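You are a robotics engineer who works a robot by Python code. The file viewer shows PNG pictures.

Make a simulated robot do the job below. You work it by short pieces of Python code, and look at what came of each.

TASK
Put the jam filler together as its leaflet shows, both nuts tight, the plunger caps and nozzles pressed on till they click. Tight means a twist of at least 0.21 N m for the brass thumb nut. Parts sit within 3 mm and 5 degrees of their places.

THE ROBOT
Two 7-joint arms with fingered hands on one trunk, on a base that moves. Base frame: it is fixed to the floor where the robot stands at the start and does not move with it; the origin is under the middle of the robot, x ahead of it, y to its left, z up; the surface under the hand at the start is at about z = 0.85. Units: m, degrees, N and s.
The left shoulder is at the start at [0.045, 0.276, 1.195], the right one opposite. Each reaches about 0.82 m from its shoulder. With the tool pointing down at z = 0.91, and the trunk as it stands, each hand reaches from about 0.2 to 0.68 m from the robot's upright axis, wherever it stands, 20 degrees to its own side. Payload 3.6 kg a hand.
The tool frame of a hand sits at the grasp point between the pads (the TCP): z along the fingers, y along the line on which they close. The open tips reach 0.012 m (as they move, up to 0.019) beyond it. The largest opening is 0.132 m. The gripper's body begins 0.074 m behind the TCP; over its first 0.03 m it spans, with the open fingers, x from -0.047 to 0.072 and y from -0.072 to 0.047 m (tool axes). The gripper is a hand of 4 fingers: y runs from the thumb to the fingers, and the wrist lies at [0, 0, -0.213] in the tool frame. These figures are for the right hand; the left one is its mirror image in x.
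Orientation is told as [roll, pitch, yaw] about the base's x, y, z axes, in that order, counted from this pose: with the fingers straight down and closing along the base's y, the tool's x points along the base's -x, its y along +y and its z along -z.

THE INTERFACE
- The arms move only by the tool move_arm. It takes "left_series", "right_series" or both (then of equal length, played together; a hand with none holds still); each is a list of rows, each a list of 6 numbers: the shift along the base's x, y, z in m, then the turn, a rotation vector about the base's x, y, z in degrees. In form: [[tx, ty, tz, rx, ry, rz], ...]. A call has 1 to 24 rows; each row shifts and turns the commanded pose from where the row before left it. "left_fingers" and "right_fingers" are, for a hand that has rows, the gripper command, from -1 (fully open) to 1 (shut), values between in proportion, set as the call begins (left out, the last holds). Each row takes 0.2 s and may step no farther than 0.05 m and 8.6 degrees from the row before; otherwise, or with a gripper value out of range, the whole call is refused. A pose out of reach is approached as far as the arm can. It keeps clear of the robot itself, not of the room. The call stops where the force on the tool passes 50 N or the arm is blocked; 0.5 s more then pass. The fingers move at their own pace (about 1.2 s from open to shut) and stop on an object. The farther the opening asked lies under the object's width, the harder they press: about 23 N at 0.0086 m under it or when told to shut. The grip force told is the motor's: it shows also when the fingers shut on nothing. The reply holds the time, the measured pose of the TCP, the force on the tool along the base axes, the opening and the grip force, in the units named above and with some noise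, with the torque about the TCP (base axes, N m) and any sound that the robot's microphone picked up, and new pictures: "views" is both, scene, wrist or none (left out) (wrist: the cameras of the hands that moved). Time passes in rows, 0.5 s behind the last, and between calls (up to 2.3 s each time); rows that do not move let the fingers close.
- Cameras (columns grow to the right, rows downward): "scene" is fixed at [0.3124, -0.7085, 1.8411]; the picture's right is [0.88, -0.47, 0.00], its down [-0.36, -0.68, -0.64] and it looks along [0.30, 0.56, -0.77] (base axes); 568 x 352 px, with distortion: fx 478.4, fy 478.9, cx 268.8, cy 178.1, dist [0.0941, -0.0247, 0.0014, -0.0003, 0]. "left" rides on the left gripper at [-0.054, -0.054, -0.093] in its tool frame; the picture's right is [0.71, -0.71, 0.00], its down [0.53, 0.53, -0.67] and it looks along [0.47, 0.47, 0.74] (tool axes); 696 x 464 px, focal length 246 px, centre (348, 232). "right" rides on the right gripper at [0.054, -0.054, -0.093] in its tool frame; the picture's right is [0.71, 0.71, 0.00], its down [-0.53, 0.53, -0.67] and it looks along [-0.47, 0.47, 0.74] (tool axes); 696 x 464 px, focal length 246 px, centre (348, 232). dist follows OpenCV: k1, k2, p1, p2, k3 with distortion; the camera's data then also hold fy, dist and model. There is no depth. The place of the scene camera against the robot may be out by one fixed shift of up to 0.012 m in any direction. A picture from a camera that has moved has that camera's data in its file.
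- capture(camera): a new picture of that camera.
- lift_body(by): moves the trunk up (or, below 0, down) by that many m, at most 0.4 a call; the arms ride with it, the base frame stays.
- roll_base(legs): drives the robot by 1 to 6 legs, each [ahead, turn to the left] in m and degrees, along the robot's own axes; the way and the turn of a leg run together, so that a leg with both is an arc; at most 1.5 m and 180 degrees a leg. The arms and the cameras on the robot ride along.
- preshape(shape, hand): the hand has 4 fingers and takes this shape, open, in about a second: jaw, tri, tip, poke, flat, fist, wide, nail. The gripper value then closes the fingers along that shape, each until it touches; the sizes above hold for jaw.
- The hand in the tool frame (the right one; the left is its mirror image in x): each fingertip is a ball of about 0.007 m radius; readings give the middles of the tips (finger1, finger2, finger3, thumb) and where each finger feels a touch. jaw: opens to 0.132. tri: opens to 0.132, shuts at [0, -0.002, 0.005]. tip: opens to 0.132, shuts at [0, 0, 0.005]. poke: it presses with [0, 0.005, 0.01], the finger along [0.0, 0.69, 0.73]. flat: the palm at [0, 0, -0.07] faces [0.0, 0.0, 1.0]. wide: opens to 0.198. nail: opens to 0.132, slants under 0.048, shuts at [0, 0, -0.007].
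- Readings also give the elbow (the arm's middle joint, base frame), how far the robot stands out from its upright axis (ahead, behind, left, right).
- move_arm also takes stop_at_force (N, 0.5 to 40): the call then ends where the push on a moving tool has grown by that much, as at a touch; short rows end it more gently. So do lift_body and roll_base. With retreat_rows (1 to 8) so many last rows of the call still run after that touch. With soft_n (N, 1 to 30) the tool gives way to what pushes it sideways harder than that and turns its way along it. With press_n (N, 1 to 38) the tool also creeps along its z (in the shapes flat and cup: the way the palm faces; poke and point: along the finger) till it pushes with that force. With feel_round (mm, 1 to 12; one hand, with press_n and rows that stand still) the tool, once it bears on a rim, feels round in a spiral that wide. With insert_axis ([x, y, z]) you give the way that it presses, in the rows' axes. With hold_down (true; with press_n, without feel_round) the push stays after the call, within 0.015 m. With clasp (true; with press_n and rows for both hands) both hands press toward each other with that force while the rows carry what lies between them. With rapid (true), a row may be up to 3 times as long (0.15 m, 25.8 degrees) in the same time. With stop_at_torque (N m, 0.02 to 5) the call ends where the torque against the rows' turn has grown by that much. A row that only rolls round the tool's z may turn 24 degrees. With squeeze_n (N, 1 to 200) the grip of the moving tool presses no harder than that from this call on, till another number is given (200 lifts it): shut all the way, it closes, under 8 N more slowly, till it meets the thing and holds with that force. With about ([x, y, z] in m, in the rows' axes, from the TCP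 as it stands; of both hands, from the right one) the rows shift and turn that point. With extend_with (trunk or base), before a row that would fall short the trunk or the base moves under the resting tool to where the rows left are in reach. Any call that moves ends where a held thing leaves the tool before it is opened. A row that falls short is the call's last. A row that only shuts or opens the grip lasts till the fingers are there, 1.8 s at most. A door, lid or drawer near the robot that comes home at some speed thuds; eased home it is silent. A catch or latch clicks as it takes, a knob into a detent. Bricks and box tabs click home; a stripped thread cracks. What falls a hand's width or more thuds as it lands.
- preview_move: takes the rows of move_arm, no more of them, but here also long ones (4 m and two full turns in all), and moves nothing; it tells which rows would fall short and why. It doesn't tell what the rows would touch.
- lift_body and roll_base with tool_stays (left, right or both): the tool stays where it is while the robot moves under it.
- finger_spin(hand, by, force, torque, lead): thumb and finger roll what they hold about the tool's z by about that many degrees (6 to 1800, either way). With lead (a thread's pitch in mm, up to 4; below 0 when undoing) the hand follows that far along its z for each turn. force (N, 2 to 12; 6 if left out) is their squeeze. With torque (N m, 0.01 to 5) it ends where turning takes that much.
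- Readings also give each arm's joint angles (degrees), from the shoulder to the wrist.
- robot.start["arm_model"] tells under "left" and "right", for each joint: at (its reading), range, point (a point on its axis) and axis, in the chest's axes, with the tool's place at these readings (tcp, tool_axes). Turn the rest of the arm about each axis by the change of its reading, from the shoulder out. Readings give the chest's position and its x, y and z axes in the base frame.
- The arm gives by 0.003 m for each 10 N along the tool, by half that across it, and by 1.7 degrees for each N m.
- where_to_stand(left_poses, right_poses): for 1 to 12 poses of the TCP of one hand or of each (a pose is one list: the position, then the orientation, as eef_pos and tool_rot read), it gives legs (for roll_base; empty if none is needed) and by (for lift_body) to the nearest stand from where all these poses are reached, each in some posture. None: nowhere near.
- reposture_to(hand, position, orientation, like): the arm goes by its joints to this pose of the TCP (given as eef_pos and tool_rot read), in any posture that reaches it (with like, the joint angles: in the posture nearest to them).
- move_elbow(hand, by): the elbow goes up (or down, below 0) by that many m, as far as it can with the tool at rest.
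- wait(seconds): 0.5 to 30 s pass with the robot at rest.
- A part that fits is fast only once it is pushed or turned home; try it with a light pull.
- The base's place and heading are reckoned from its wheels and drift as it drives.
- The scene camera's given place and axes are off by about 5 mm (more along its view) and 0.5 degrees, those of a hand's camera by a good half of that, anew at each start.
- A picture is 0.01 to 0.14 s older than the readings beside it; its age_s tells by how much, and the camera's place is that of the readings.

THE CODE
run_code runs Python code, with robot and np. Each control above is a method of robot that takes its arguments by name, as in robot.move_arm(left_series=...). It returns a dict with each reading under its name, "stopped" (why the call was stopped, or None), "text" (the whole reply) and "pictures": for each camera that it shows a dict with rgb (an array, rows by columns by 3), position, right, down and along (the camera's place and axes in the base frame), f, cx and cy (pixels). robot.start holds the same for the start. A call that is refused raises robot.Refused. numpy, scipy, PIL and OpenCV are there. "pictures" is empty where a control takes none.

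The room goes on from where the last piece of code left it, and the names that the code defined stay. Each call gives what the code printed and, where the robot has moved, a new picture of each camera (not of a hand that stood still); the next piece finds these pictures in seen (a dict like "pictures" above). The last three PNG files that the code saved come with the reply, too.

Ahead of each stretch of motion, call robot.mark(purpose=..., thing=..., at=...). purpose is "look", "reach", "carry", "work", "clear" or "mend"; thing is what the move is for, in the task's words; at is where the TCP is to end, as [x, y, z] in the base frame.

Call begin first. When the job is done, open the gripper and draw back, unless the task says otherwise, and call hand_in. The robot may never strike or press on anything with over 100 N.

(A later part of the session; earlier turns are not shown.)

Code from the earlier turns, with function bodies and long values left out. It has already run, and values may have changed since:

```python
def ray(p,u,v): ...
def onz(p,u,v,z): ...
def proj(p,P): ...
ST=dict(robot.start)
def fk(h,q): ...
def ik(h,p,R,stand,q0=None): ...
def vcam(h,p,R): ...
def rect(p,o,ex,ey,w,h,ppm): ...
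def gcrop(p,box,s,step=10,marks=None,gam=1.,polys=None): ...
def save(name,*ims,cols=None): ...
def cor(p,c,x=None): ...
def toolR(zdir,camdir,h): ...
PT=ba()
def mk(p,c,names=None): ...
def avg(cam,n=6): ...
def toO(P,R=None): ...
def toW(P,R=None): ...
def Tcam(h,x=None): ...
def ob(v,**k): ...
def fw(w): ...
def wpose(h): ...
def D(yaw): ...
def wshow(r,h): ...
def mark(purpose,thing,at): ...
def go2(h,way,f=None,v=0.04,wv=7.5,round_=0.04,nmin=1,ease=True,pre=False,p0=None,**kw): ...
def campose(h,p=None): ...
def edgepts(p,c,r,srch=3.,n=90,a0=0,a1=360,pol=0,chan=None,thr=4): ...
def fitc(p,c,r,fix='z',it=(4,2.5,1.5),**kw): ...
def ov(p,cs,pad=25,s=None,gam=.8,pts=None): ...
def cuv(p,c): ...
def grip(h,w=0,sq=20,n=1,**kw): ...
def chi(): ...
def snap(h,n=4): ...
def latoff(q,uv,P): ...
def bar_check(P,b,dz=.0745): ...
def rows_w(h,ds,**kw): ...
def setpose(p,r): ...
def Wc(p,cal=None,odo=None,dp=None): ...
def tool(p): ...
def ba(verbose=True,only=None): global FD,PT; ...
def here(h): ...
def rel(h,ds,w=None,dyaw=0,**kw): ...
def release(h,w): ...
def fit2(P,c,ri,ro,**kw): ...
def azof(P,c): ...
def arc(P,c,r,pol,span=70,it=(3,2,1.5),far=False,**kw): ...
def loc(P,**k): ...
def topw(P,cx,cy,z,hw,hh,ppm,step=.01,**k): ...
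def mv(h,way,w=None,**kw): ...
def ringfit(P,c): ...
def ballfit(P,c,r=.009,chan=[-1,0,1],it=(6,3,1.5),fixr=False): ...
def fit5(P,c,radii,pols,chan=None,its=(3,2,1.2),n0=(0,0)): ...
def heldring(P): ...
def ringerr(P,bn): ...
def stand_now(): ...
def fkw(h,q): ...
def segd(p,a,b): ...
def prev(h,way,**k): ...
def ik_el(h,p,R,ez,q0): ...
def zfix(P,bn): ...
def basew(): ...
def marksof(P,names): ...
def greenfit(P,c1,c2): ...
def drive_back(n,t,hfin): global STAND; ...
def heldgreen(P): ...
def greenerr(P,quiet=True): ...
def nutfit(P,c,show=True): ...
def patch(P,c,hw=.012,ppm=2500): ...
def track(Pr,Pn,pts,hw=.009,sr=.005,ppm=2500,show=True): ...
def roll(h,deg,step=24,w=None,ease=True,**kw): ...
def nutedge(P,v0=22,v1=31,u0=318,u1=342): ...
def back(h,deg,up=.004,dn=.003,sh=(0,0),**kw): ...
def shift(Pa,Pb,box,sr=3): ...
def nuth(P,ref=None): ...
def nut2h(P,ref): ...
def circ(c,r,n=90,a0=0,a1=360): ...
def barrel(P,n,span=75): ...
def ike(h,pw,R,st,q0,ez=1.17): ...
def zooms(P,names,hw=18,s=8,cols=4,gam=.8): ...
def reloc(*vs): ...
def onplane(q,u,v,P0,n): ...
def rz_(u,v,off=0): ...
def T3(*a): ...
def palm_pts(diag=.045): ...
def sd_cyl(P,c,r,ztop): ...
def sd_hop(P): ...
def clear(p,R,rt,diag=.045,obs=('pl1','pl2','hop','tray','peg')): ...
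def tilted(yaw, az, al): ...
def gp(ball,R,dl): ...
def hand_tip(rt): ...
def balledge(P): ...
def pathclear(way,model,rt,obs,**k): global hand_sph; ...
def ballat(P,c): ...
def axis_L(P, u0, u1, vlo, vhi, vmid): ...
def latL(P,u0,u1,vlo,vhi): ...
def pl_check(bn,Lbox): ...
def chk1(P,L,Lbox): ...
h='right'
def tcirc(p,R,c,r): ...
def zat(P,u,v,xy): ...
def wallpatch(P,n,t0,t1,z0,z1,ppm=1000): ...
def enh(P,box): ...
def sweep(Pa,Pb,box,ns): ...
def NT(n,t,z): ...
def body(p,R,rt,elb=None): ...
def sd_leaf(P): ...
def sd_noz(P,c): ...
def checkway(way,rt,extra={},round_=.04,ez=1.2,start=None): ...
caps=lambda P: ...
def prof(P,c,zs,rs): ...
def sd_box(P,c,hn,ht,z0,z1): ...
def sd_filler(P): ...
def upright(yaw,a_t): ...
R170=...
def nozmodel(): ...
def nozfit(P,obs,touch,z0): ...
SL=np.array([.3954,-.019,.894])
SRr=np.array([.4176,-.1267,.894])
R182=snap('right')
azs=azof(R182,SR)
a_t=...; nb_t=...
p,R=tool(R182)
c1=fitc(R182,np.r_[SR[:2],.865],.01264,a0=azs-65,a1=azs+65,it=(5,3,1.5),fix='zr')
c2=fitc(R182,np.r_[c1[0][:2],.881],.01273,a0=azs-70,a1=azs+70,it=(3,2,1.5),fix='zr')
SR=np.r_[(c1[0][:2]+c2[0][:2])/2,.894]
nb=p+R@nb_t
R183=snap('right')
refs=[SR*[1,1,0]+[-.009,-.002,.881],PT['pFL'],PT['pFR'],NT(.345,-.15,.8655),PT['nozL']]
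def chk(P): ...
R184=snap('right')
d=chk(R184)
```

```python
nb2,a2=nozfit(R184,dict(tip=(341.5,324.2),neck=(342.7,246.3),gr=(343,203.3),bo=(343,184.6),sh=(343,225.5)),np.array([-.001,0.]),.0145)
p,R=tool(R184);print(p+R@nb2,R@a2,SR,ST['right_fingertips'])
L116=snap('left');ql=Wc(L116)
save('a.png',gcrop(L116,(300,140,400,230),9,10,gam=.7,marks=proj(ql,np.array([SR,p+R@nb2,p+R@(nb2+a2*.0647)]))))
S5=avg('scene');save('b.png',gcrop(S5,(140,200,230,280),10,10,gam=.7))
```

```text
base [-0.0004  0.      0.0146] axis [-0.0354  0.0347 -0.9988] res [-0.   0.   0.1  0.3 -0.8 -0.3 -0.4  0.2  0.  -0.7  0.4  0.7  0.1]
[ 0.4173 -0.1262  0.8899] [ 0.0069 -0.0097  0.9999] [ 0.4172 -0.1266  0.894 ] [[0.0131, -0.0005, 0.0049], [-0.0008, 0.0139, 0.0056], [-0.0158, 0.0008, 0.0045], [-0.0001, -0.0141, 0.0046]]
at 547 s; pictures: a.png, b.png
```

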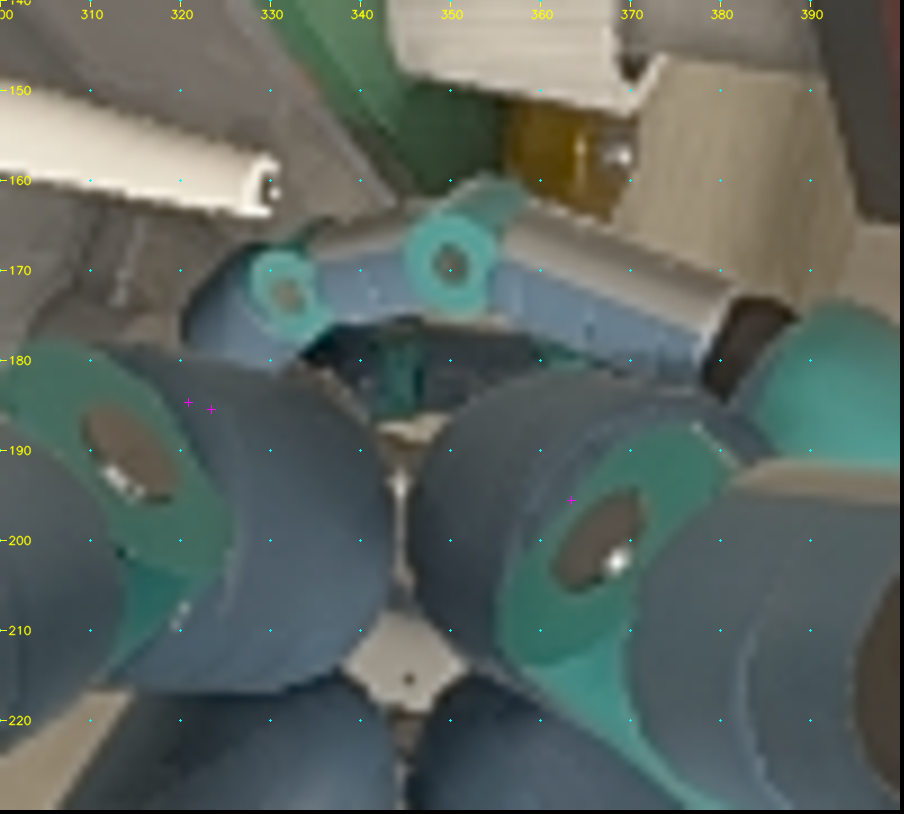

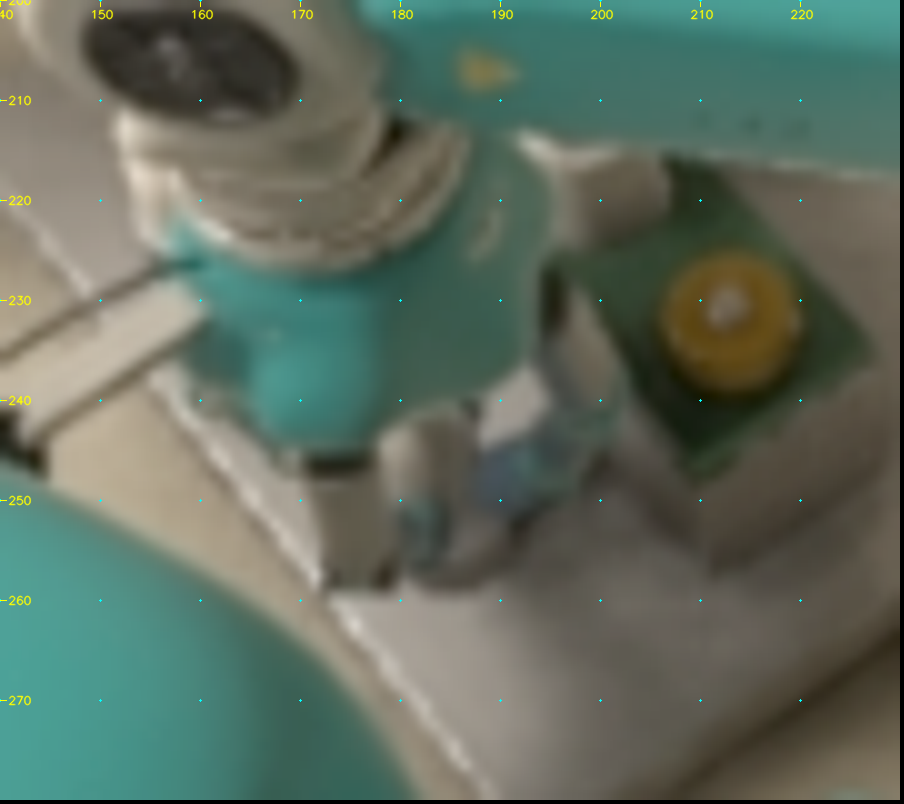

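```python
mark('work','white nozzle',SR+[-.001,0,.002])
r=rows_w(h,[[0,-.0002,-.0012]]+[[0,0,-.0017]]*8,stop_at_force=18)
R185=snap('right');d=chk(R185)
```

```text
t=549.3 stop: None | W [ 0.4149 -0.1276  0.8944] [  2.5  -1.4 -33.5] F [2.3, 0.5, 11.2] M [0.04, -0.01, 0.0] w 0.0162 g 19.6
   > heard: snap
    right_touch [[0.0097, -0.0003, 0.0043], [-0.0002, 0.0107, 0.0051], [-0.0111, 0.0001, 0.0042], [0.0002, -0.0098, 0.0033]]
track dp [0.87 1.59 2.42] ncc [None, None, 0.98, 0.92, None] res [-0.  -1.5  0.1  0.3]
[ 0.416  -0.1262  0.8969] [ 0.4169 -0.126   0.8805] to go [ 0.0003 -0.0006  0.0135] (array([ 0.4182, -0.1259,  0.865 ]), 0.01264, 90, 0.06) (array([ 0.4192, -0.1255,  0.881 ]), 0.01273, 42, 0.12)
at 549 s; pictures: scene, right, b.png
```

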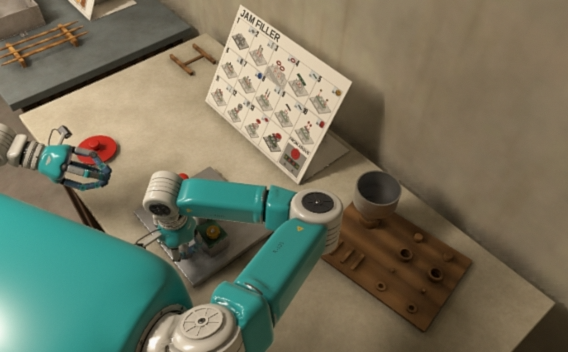

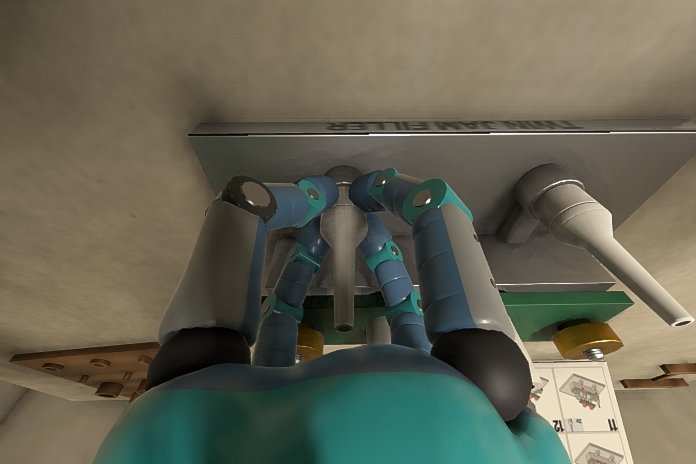

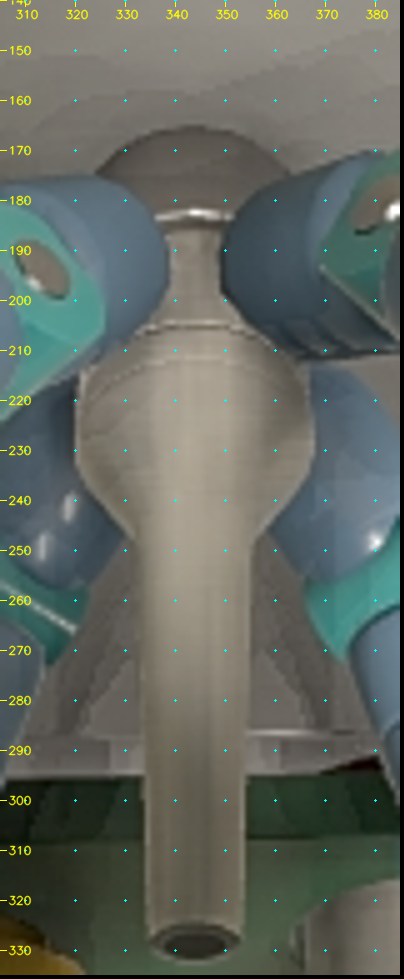

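```python
r=rows_w(h,[[0,0,.0027],[0,0,.0027],[0,0,.0026],[0,0,0],[0,0,0],[0,0,0]]);print(r.get('right_mean force'))
R186=snap('right')
save('b.png',gcrop(R185,(305,150,385,340),5,10,gam=.7),gcrop(R186,(305,150,385,340),5,10,gam=.7))
```

```text
t=551.0 stop: None | W [ 0.4157 -0.1287  0.8958] [  2.1  -1.4 -33.4] F [-0.2, 2.3, -6.4] M [0.02, 0.06, -0.03] w 0.0161 g 19.9
    right_touch [[0.0092, -0.0003, 0.0053], [0.0006, 0.0102, 0.0049], [-0.0109, 0.0002, 0.0035], [0.0001, -0.0099, 0.0049]]
[-1.12, 1.83, -5.67]
at 551 s; pictures: scene, b.png
```

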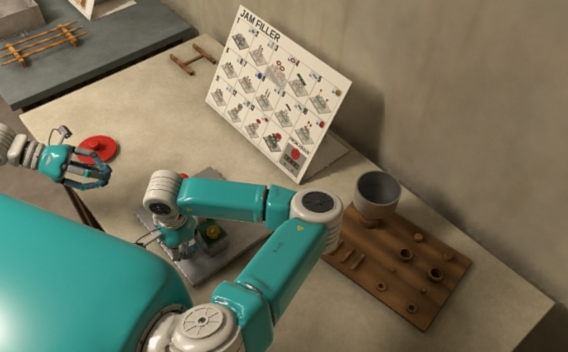

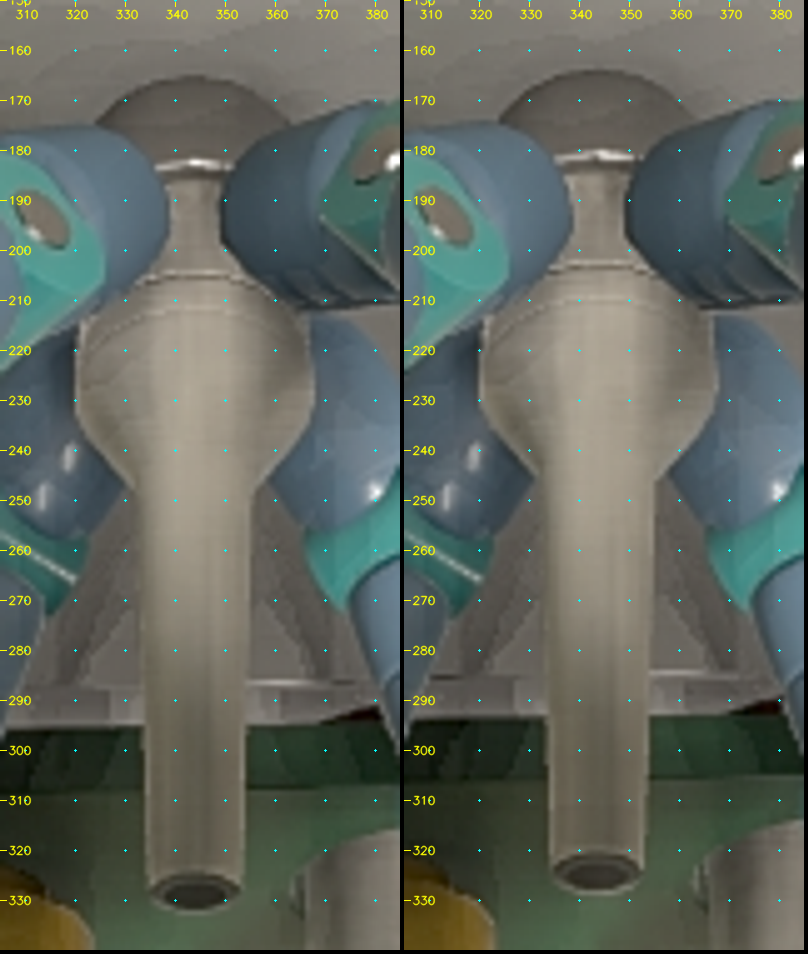

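```python
p,R=toW(*here(h))
HP=PT['hop'].copy()
w1=[(p+[0,0,.025],None),(p+[-.004,-.001,.075],D(326)),(NT(.39,-.265,1.035),D(318))]
nozs=lambda P:np.min([np.minimum(sd_cyl(P,c,.0108,.903),sd_cyl(P,c,.005,.946)) for c in(SL,SR)],0)
checkway(w1,.02,dict(filler=sd_filler,noz=nozs),round_=.025)
w2=[(NT(.6,-.33,1.045),D(280)),(np.r_[HP[:2],1.04],D(237))]
checkway(w2,.07,dict(filler=sd_filler,hop=sd_hop),start=(w1[-1][0],w1[-1][1]))
```

```text
leaf (0.3131, [-0.0, 0.045, -0.032], [0.383, -0.206, 0.906])
wall (0.3451, [-0.287, 0.007, -0.172], [0.389, -0.258, 1.028])
table (0.0423, [-0.0, -0.02, 0.005], [0.383, -0.206, 0.906])
filler (0.0084, [-0.038, -0.0, -0.015], [0.383, -0.206, 0.906])
noz (-0.0003, [-0.0, 0.02, 0.005], [0.383, -0.206, 0.906])
q min [ 84.  30. -90. 120. -99.  76. -91.   0.] max [ 90.  41. -59. 131. -82.  99. -82.   0.] end [ 84.  41. -59. 131. -82.  99. -82.   0.]
leaf (0.1098, [0.079, 0.0, -0.002], [0.724, -0.381, 1.042])
wall (0.1118, [-0.0, 0.079, -0.002], [0.786, -0.406, 1.04])
table (0.1722, [0.07, 0.0, 0.005], [0.399, -0.268, 1.035])
filler (0.03, [0.079, 0.0, -0.002], [0.472, -0.29, 1.039])
hop (0.0355, [0.0, 0.07, 0.005], [0.759, -0.395, 1.041])
q min [ 73.  42. -59.  61. -96.  99. -91.   0.] max [ 83.  64. -54. 131. -82. 101. -83.   0.] end [ 76.  58. -55.  61. -96. 101. -90.   0.]
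at 551 s; pictures: none, as the robot has not moved
```

```python
mark('clear','white nozzle',w1[-1][0])
r=release(h,.029)
r=mv(h,w1,round_=.025,v=.035)
if mv(h,w2,pre=True):
    mark('reach','hopper',np.r_[HP[:2],.98])
    r=mv(h,w2,w=.124)
    R187=snap('right');L117=snap('left');S5=avg('scene');print(ST['right_joint angles'],toW(ST['right_elbow']),ST['right_fingertips'])
    q=Wc(R187)
    save('a.png',gcrop(R187,(220,60,480,330),4,20,gam=.7,polys=[proj(q,circ(np.r_[HP[:2],.992],.05))]))
    save('b.png',gcrop(L117,(330,0,500,120),6,10,gam=.7),gcrop(S5,(140,165,260,265),6,10,gam=.8),cols=1)
```

```text
t=552.5 stop: None | W [ 0.4153 -0.1271  0.8968] [  2.2  -1.6 -33.5] F [1.6, 0.6, -0.1] M [-0.01, -0.02, -0.01] w 0.0294 g 0.1
t=554.2 stop: None | W [ 0.4331 -0.1859  1.0361] [  0.1   0.1 -41.5] F [-0.1, 0.0, 0.1] M [0.02, 0.0, -0.01] w 0.0293 g 0.1
13 rows; every row is in reach
t=557.3 stop: None | W [ 0.849  -0.2503  1.0405] [  -0.1   -0.2 -123.4] F [-0.9, -0.4, 0.9] M [-0.04, -0.02, -0.01] w 0.124 g 0.0
[80.3, 60.3, -63.1, 62.0, -89.7, 98.1, -89.7] [ 0.6681 -0.4731  1.2166] [[0.0701, -0.0008, 0.0047], [0.0, 0.069, 0.005], [-0.069, 0.0003, 0.0048], [0.0, -0.0687, 0.006]]
at 557 s; pictures: scene, right, a.png, b.png
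```

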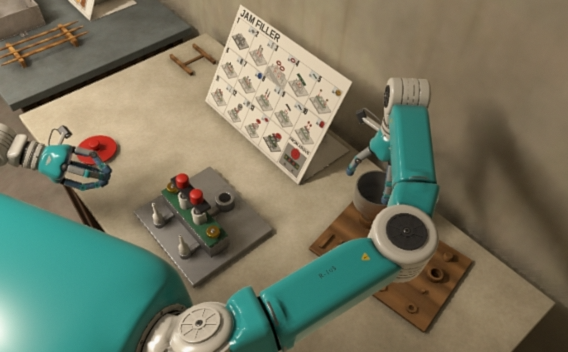

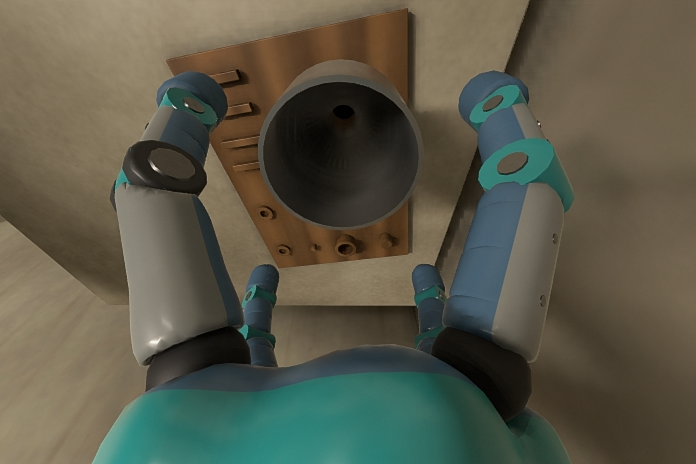

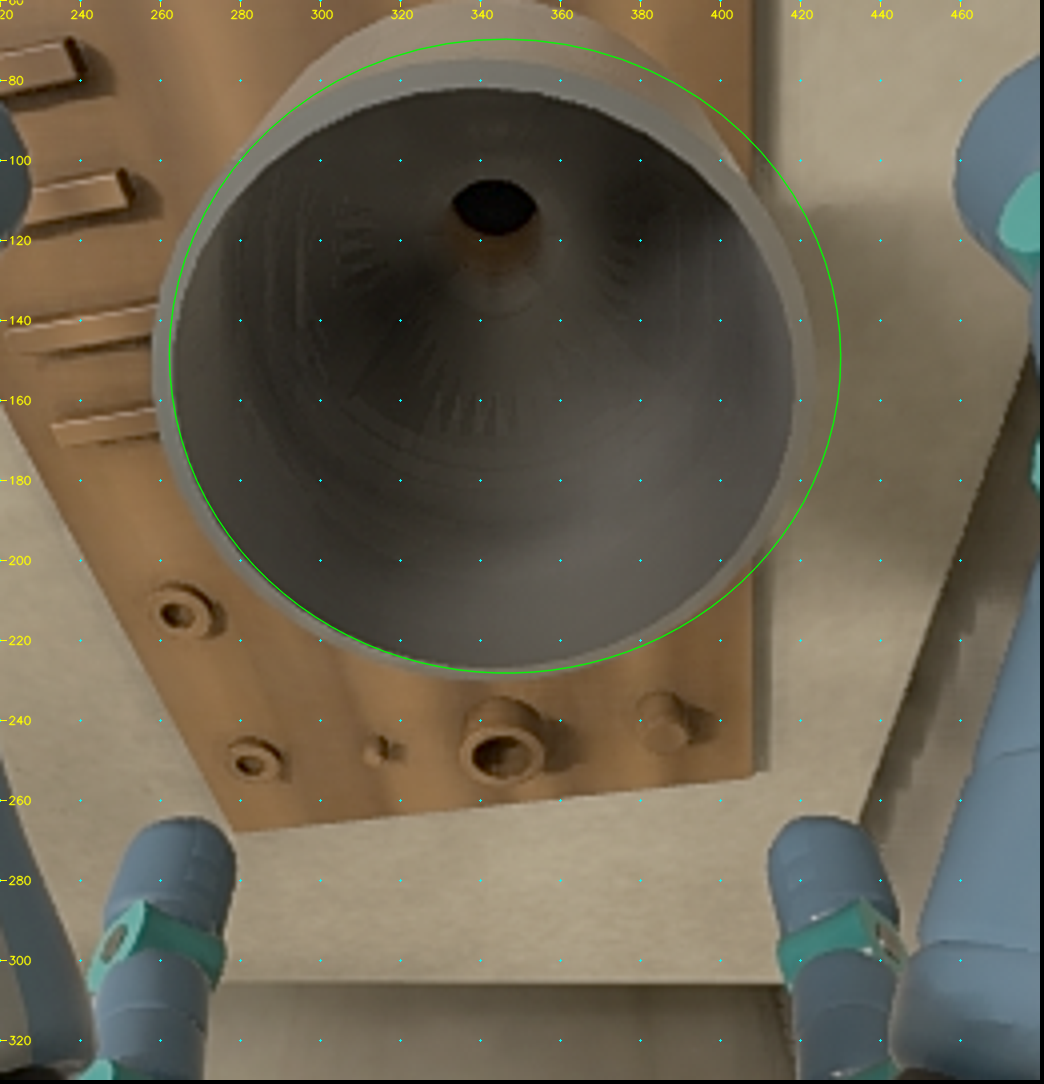

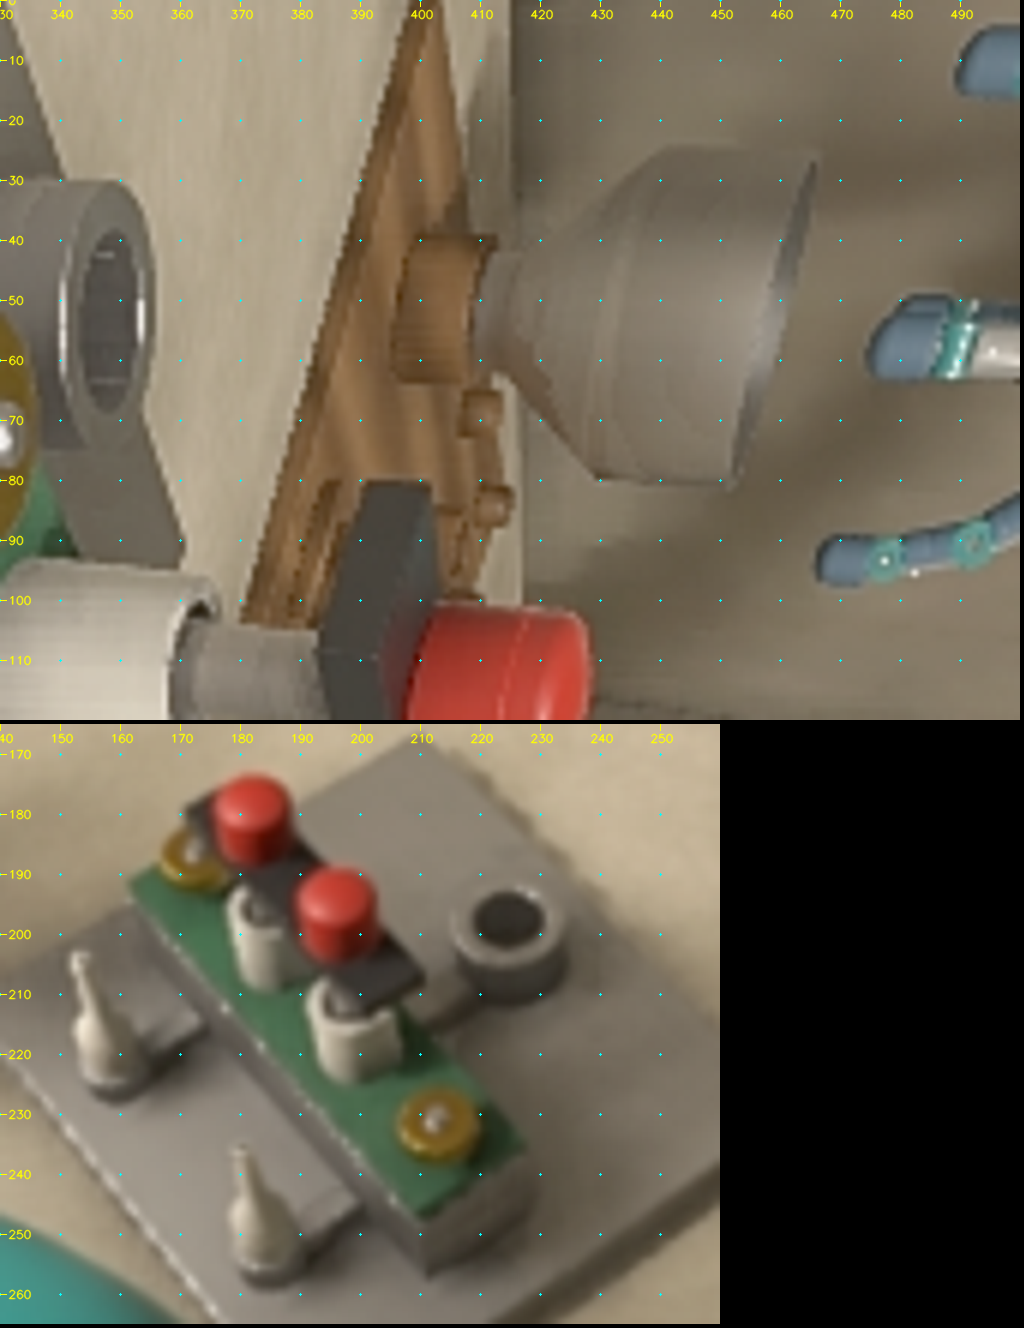

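```python
q=Wc(R187);p,R=tool(R187);print(p)
c0=onz(q,340.5,147,.992);print(c0)
ci=fitc(R187,c0,.047,it=(7,4,2,1.5));print('inner',ci)
az=azof(R187,ci[0])
co=fitc(R187,ci[0],.0495,it=(2.5,2,1.5));print('outer',co)
ql=Wc(L117)
for nm,uv in[('rim a',(467,25.5)),('rim b',(452,81)),('sh a',(440,24.5)),('sh b',(429,79.5)),('neck a',(417,41)),('neck b',(413,62)),('hold top a',(413,39)),('hold top b',(407,63.5))]:
    o,d=ray(ql,*uv);s=((ci[0][:2]-o[:2])@d[:2])/(d[:2]@d[:2]);x=o+s*d;print(nm,round(x[2],4),round(np.linalg.norm(x[:2]-ci[0][:2]),4))
save('a.png',gcrop(R187,(240,50,440,250),5,20,gam=.6,polys=[proj(q,circ(c[0],c[1])) for c in(ci,co)]+[proj(q,circ(np.r_[ci[0][:2],z],r_)) for z,r_ in[(.942,co[1]),(.861,.0115),(.897,.0115)]]))
```

```text
[ 0.8491 -0.2493  1.0404]
[ 0.8438 -0.2354  0.992 ]
inner (array([ 0.8447, -0.2367,  0.992 ]), np.float64(0.04703005057252958), 13, 0.3)
outer (array([ 0.8446, -0.2361,  0.992 ]), np.float64(0.04908842448025662), 10, 0.58)
rim a 0.9955 0.0401
rim b 0.994 0.0555
sh a 0.9424 0.0408
sh b 0.9433 0.0566
neck a 0.9 0.0124
neck b 0.899 0.0258
hold top a 0.8905 0.0155
hold top b 0.8857 0.0295
at 557 s; pictures: a.png
```

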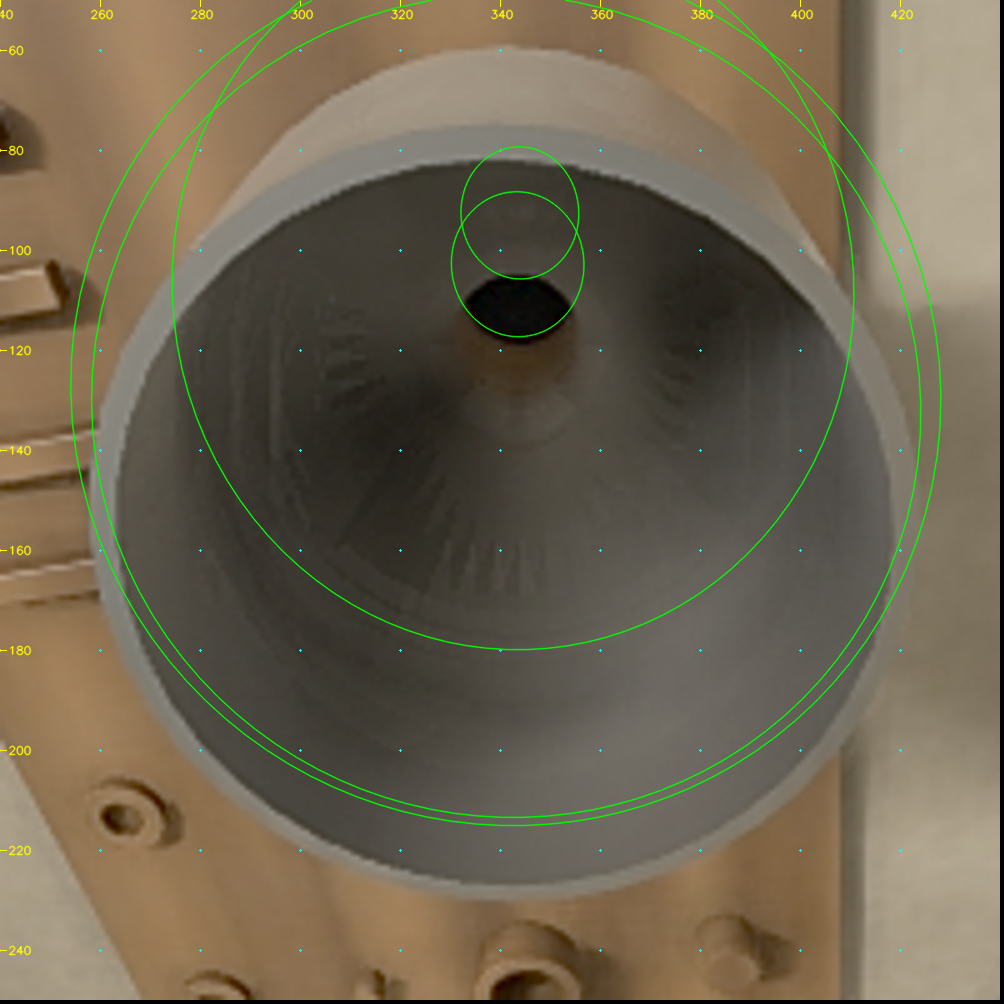

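```python
c0=(onz(q,340,82,.992)+onz(q,341,227,.992))/2;print(c0)
ci=fitc(R187,c0,.047,it=(4,2,1.5));print('inner',ci)
co=fitc(R187,ci[0],ci[1]+.0027,it=(2,1.5,1.5));print('outer',co)
for nm,uv in[('rim a',(467,25.5)),('rim b',(452,81)),('sh a',(440,24.5)),('sh b',(429,79.5)),('neck a',(417,41)),('neck b',(413,62)),('hold top a',(413,39)),('hold top b',(407,63.5))]:
    o,d=ray(ql,*uv);s=((ci[0][:2]-o[:2])@d[:2])/(d[:2]@d[:2]);x=o+s*d;print(nm,round(x[2],4),round(np.linalg.norm(x[:2]-ci[0][:2]),4))
save('a.png',gcrop(R187,(240,50,440,250),5,20,gam=.6,polys=[proj(q,circ(c[0],c[1])) for c in(ci,co)]+[proj(q,circ(np.r_[ci[0][:2],z],r_)) for z,r_ in[(.942,co[1]),(.861,.0115),(.897,.0115)]]))
```

```text
[ 0.8464 -0.2494  0.992 ]
inner (array([ 0.8468, -0.2493,  0.992 ]), np.float64(0.04682604684436145), 90, 0.07)
outer (array([ 0.8468, -0.2493,  0.992 ]), np.float64(0.04993847143608008), 74, 0.06)
rim a 0.9948 0.0497
rim b 0.9932 0.0473
sh a 0.941 0.0504
sh b 0.9418 0.0484
neck a 0.898 0.0216
neck b 0.8969 0.0171
hold top a 0.8883 0.0248
hold top b 0.8834 0.0208
at 557 s; pictures: a.png
```

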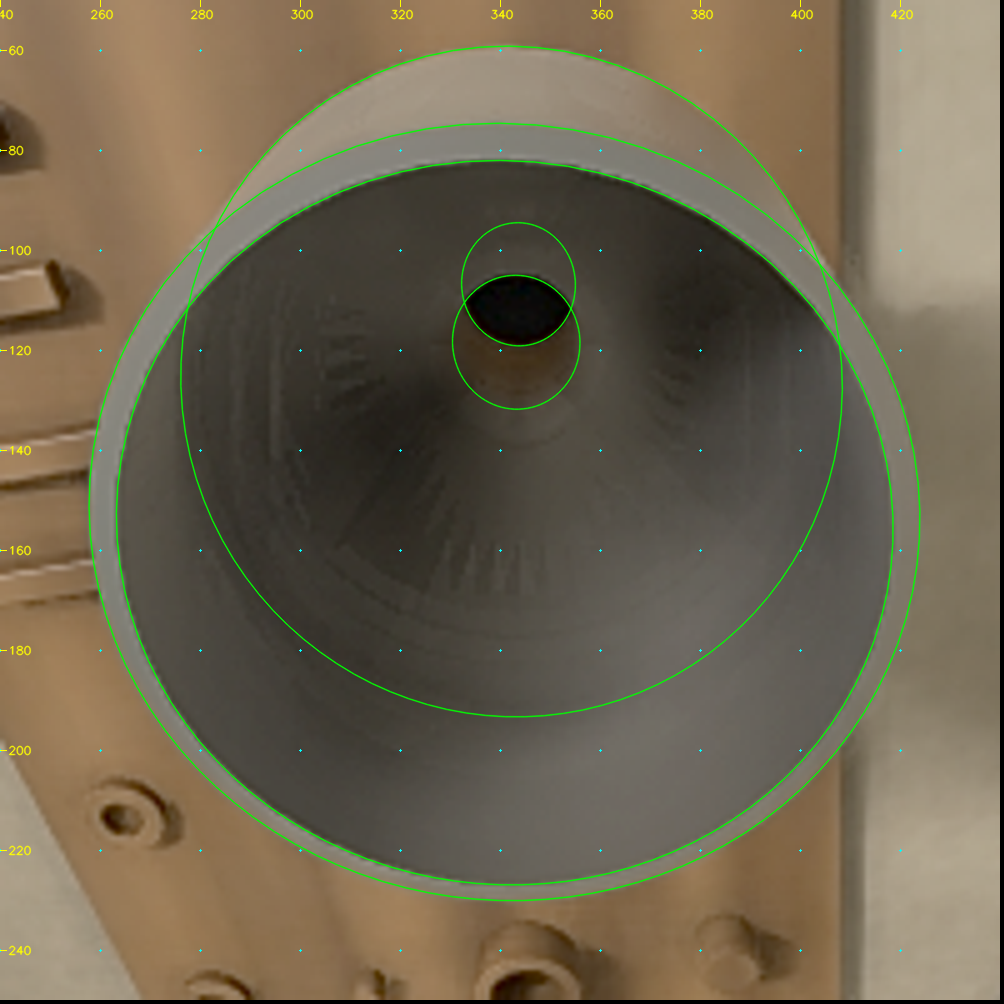

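```python
HP=np.array([.8468,-.2493,.978])
mark('reach','hopper',HP)
r=mv(h,[(HP+[0,0,.03],D(237)),(HP,D(237))],round_=.015,v=.02,stop_at_force=3)
R188=snap('right');q=Wc(R188);p,R=tool(R188)
ci=fitc(R188,np.r_[HP[:2],.992],.0468,it=(8,4,2,1.5));print(ci,p)
save('a.png',gcrop(R188,(190,60,500,330),3.5,20,gam=.6,polys=[proj(q,circ(ci[0],r_)) for r_ in(ci[1],.04994)]+[proj(q,circ(np.r_[ci[0][:2],z],r_)) for z,r_ in[(.942,.04994),(.897,.0115)]]))
```

```text
t=560.1 stop: None | W [ 0.8488 -0.2485  0.9801] [   0.    -0.1 -122.7] F [0.2, -0.4, -0.5] M [0.01, 0.0, -0.02] w 0.124 g 0.0
(array([ 0.8472, -0.2498,  0.992 ]), np.float64(0.04742523657243049), 74, 0.04) [ 0.8494 -0.2488  0.9795]
at 560 s; pictures: scene, right, a.png
```

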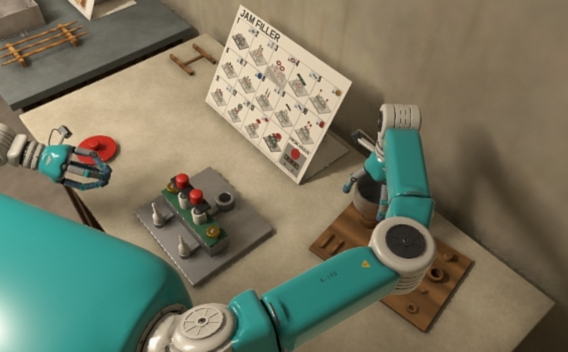

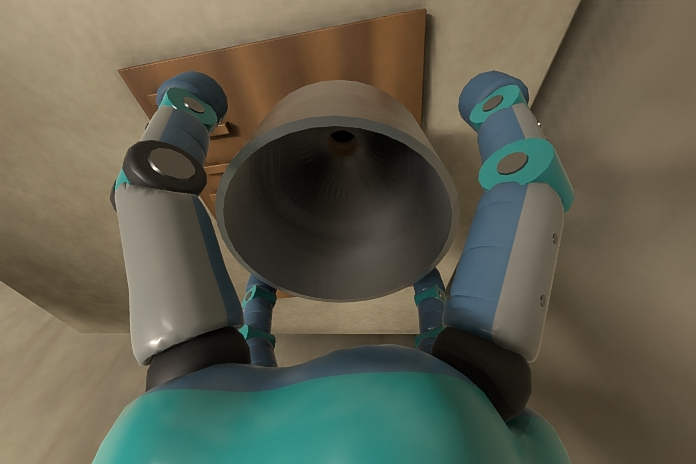

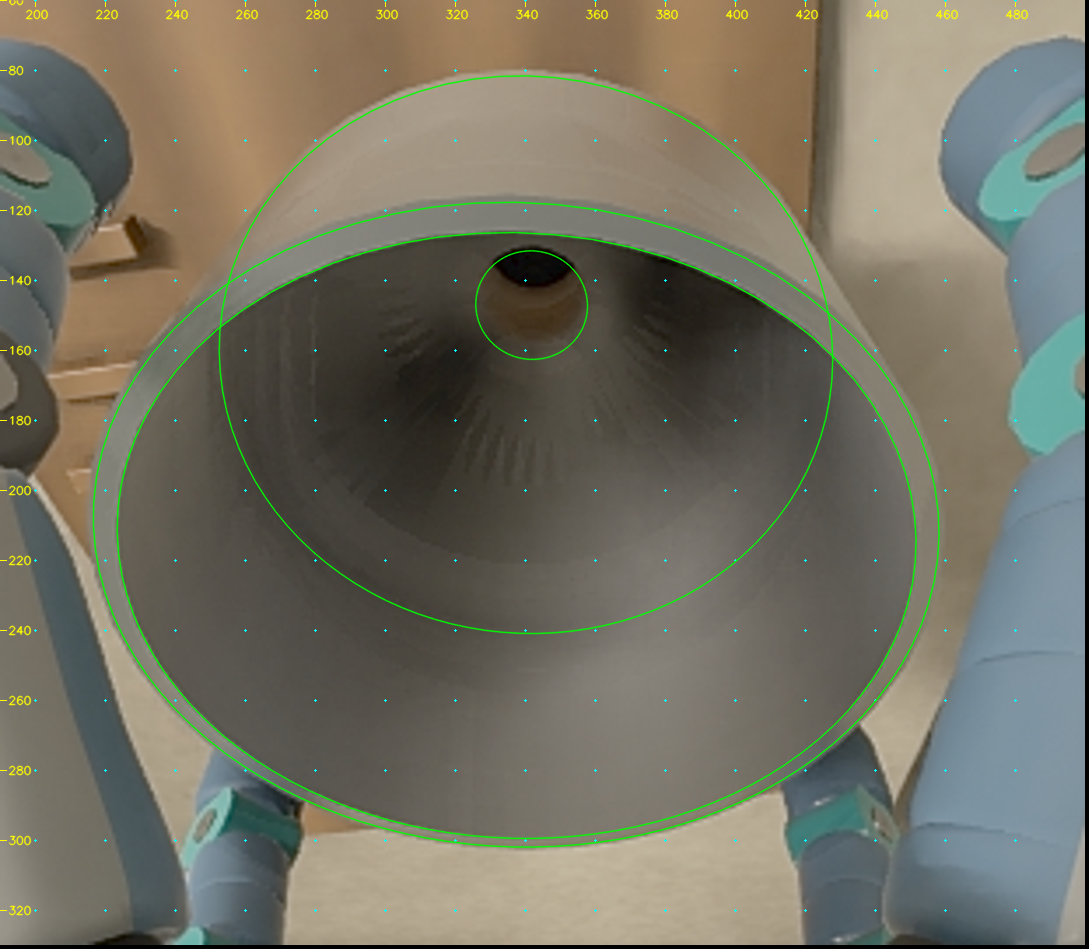

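```python
r=rows_w(h,[[-.0017,-.0001,-.001]])
r=grip(h,0,18,n=2)
R189=snap('right');q=Wc(R189);p,R=tool(R189)
ci=fitc(R189,np.r_[HP[:2],.993],.0468,it=(6,4,2,1.5),fix='r');print(ci,p,ST['right_fingertips'])
save('a.png',gcrop(R189,(190,60,500,330),3.5,20,gam=.6,polys=[proj(q,circ(ci[0],r_)) for r_ in(ci[1],.04994)]+[proj(q,circ(ci[0]+[0,0,z],r_)) for z,r_ in[(-.05,.04994),(-.095,.0115)]]))
```

```text
t=560.8 stop: None | W [ 0.8469 -0.2476  0.9786] [   0.    -0.1 -122.7] F [0.3, -1.6, 0.4] M [-0.01, -0.02, -0.02] w 0.124 g 0.0
t=562.8 stop: None | W [ 0.847  -0.2478  0.9788] [   0.    -0.1 -122.7] F [0.0, -0.1, -0.2] M [-0.02, -0.02, 0.03] w 0.0933 g 18.1
    right_touch [[0.0492, -0.0005, 0.0047], [-0.0003, 0.0496, 0.0052], [-0.0503, 0.0002, 0.0057], [-0.0001, -0.0499, 0.0048]]
(array([ 0.8464, -0.2486,  0.9926]), 0.0468, 74, 0.09) [ 0.8469 -0.2483  0.9785] [[0.0531, -0.0003, 0.0053], [0.0002, 0.0525, 0.005], [-0.0537, -0.0004, 0.0061], [0.0006, -0.0543, 0.0051]]
at 563 s; pictures: scene, right, a.png
```

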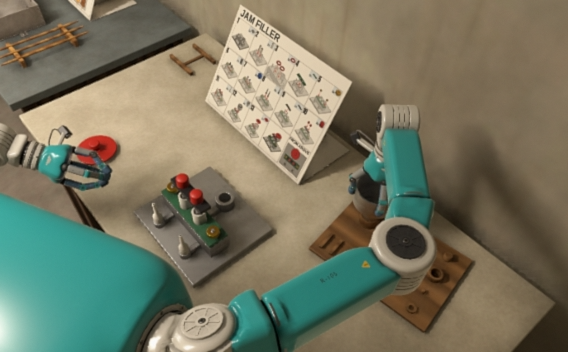

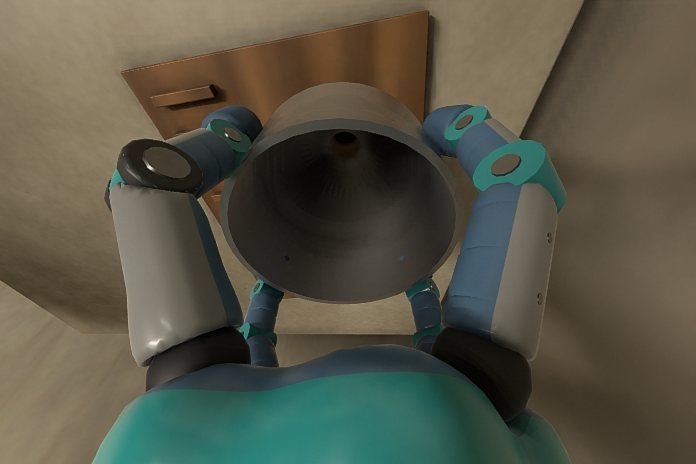

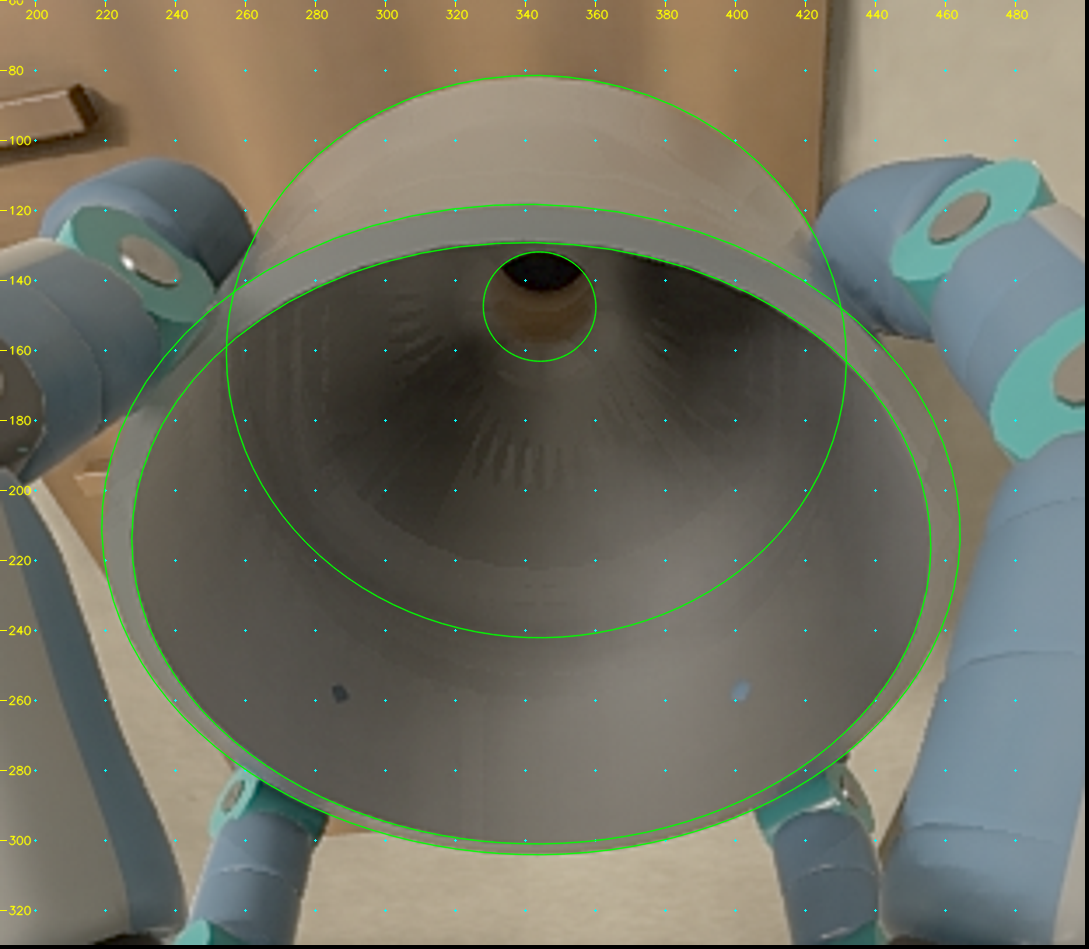

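```python
rim_t=R.T@(ci[0]-p);sp_t=R.T@(ci[0]+[0,0,-.131]-p);print(rim_t,sp_t)
SK=PT['sock'].copy()
mark('carry','hopper',SK+[0,0,.092])
r=rows_w(h,[[0,0,.006],[0,0,.012],[0,0,.012]],stop_at_force=8)
if not r['stopped']:
    p,R=toW(*here(h));RH=D(236.5);pH=SK+[0,0,.018]-RH@sp_t;print(pH)
    way=[(p+[0,0,.04],RH),(pH+[.02,-.012,.016],RH),(pH,RH)]
    if mv(h,way,pre=True,round_=.025,v=.035):
        r=mv(h,way,round_=.025,v=.035)
        R190=snap('right');L118=snap('left');S6=avg('scene');print(ST['right_joint angles'],toW(ST['right_elbow']))
        p,R=tool(R190);sp=p+R@sp_t;print(p,sp)
        save('b.png',gcrop(L118,(325,0,425,100),8,10,gam=.7,marks=proj(Wc(L118),np.array([SK,sp]))),gcrop(S6,(195,150,255,220),10,10,gam=.8,marks=proj(Wc(S6),np.array([SK,sp]))))
```

```text
[-0.0006 -0.0003 -0.0141] [-0.0004 -0.0004  0.1169]
t=564.5 stop: None | W [ 0.8473 -0.2467  1.0092] [   0.    -0.1 -122.7] F [-0.7, -0.1, -1.7] M [-0.04, 0.04, 0.0] w 0.0927 g 18.2
    right_touch [[0.0486, 0.0005, 0.0047], [-0.0001, 0.0489, 0.0046], [-0.0499, 0.0005, 0.0059], [0.0002, -0.0493, 0.0054]]
[ 0.5579 -0.0422  1.0304]
13 rows; every row is in reach
t=567.6 stop: None | W [ 0.5565 -0.0418  1.0309] [   0.1    0.3 -123.6] F [0.8, 0.6, -2.5] M [0.0, -0.02, 0.02] w 0.0924 g 18.6
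    right_touch [[0.0493, -0.0001, 0.0047], [-0.0001, 0.0492, 0.0055], [-0.05, -0.0002, 0.0053], [0.0005, -0.0503, 0.0055]]
[88.5, 32.2, -65.3, 87.1, -88.8, 97.3, -35.4] [ 0.6306 -0.3202  1.2083]
[ 0.557  -0.0409  1.0307] [ 0.557  -0.0404  0.9138]
at 568 s; pictures: scene, right, b.png
```

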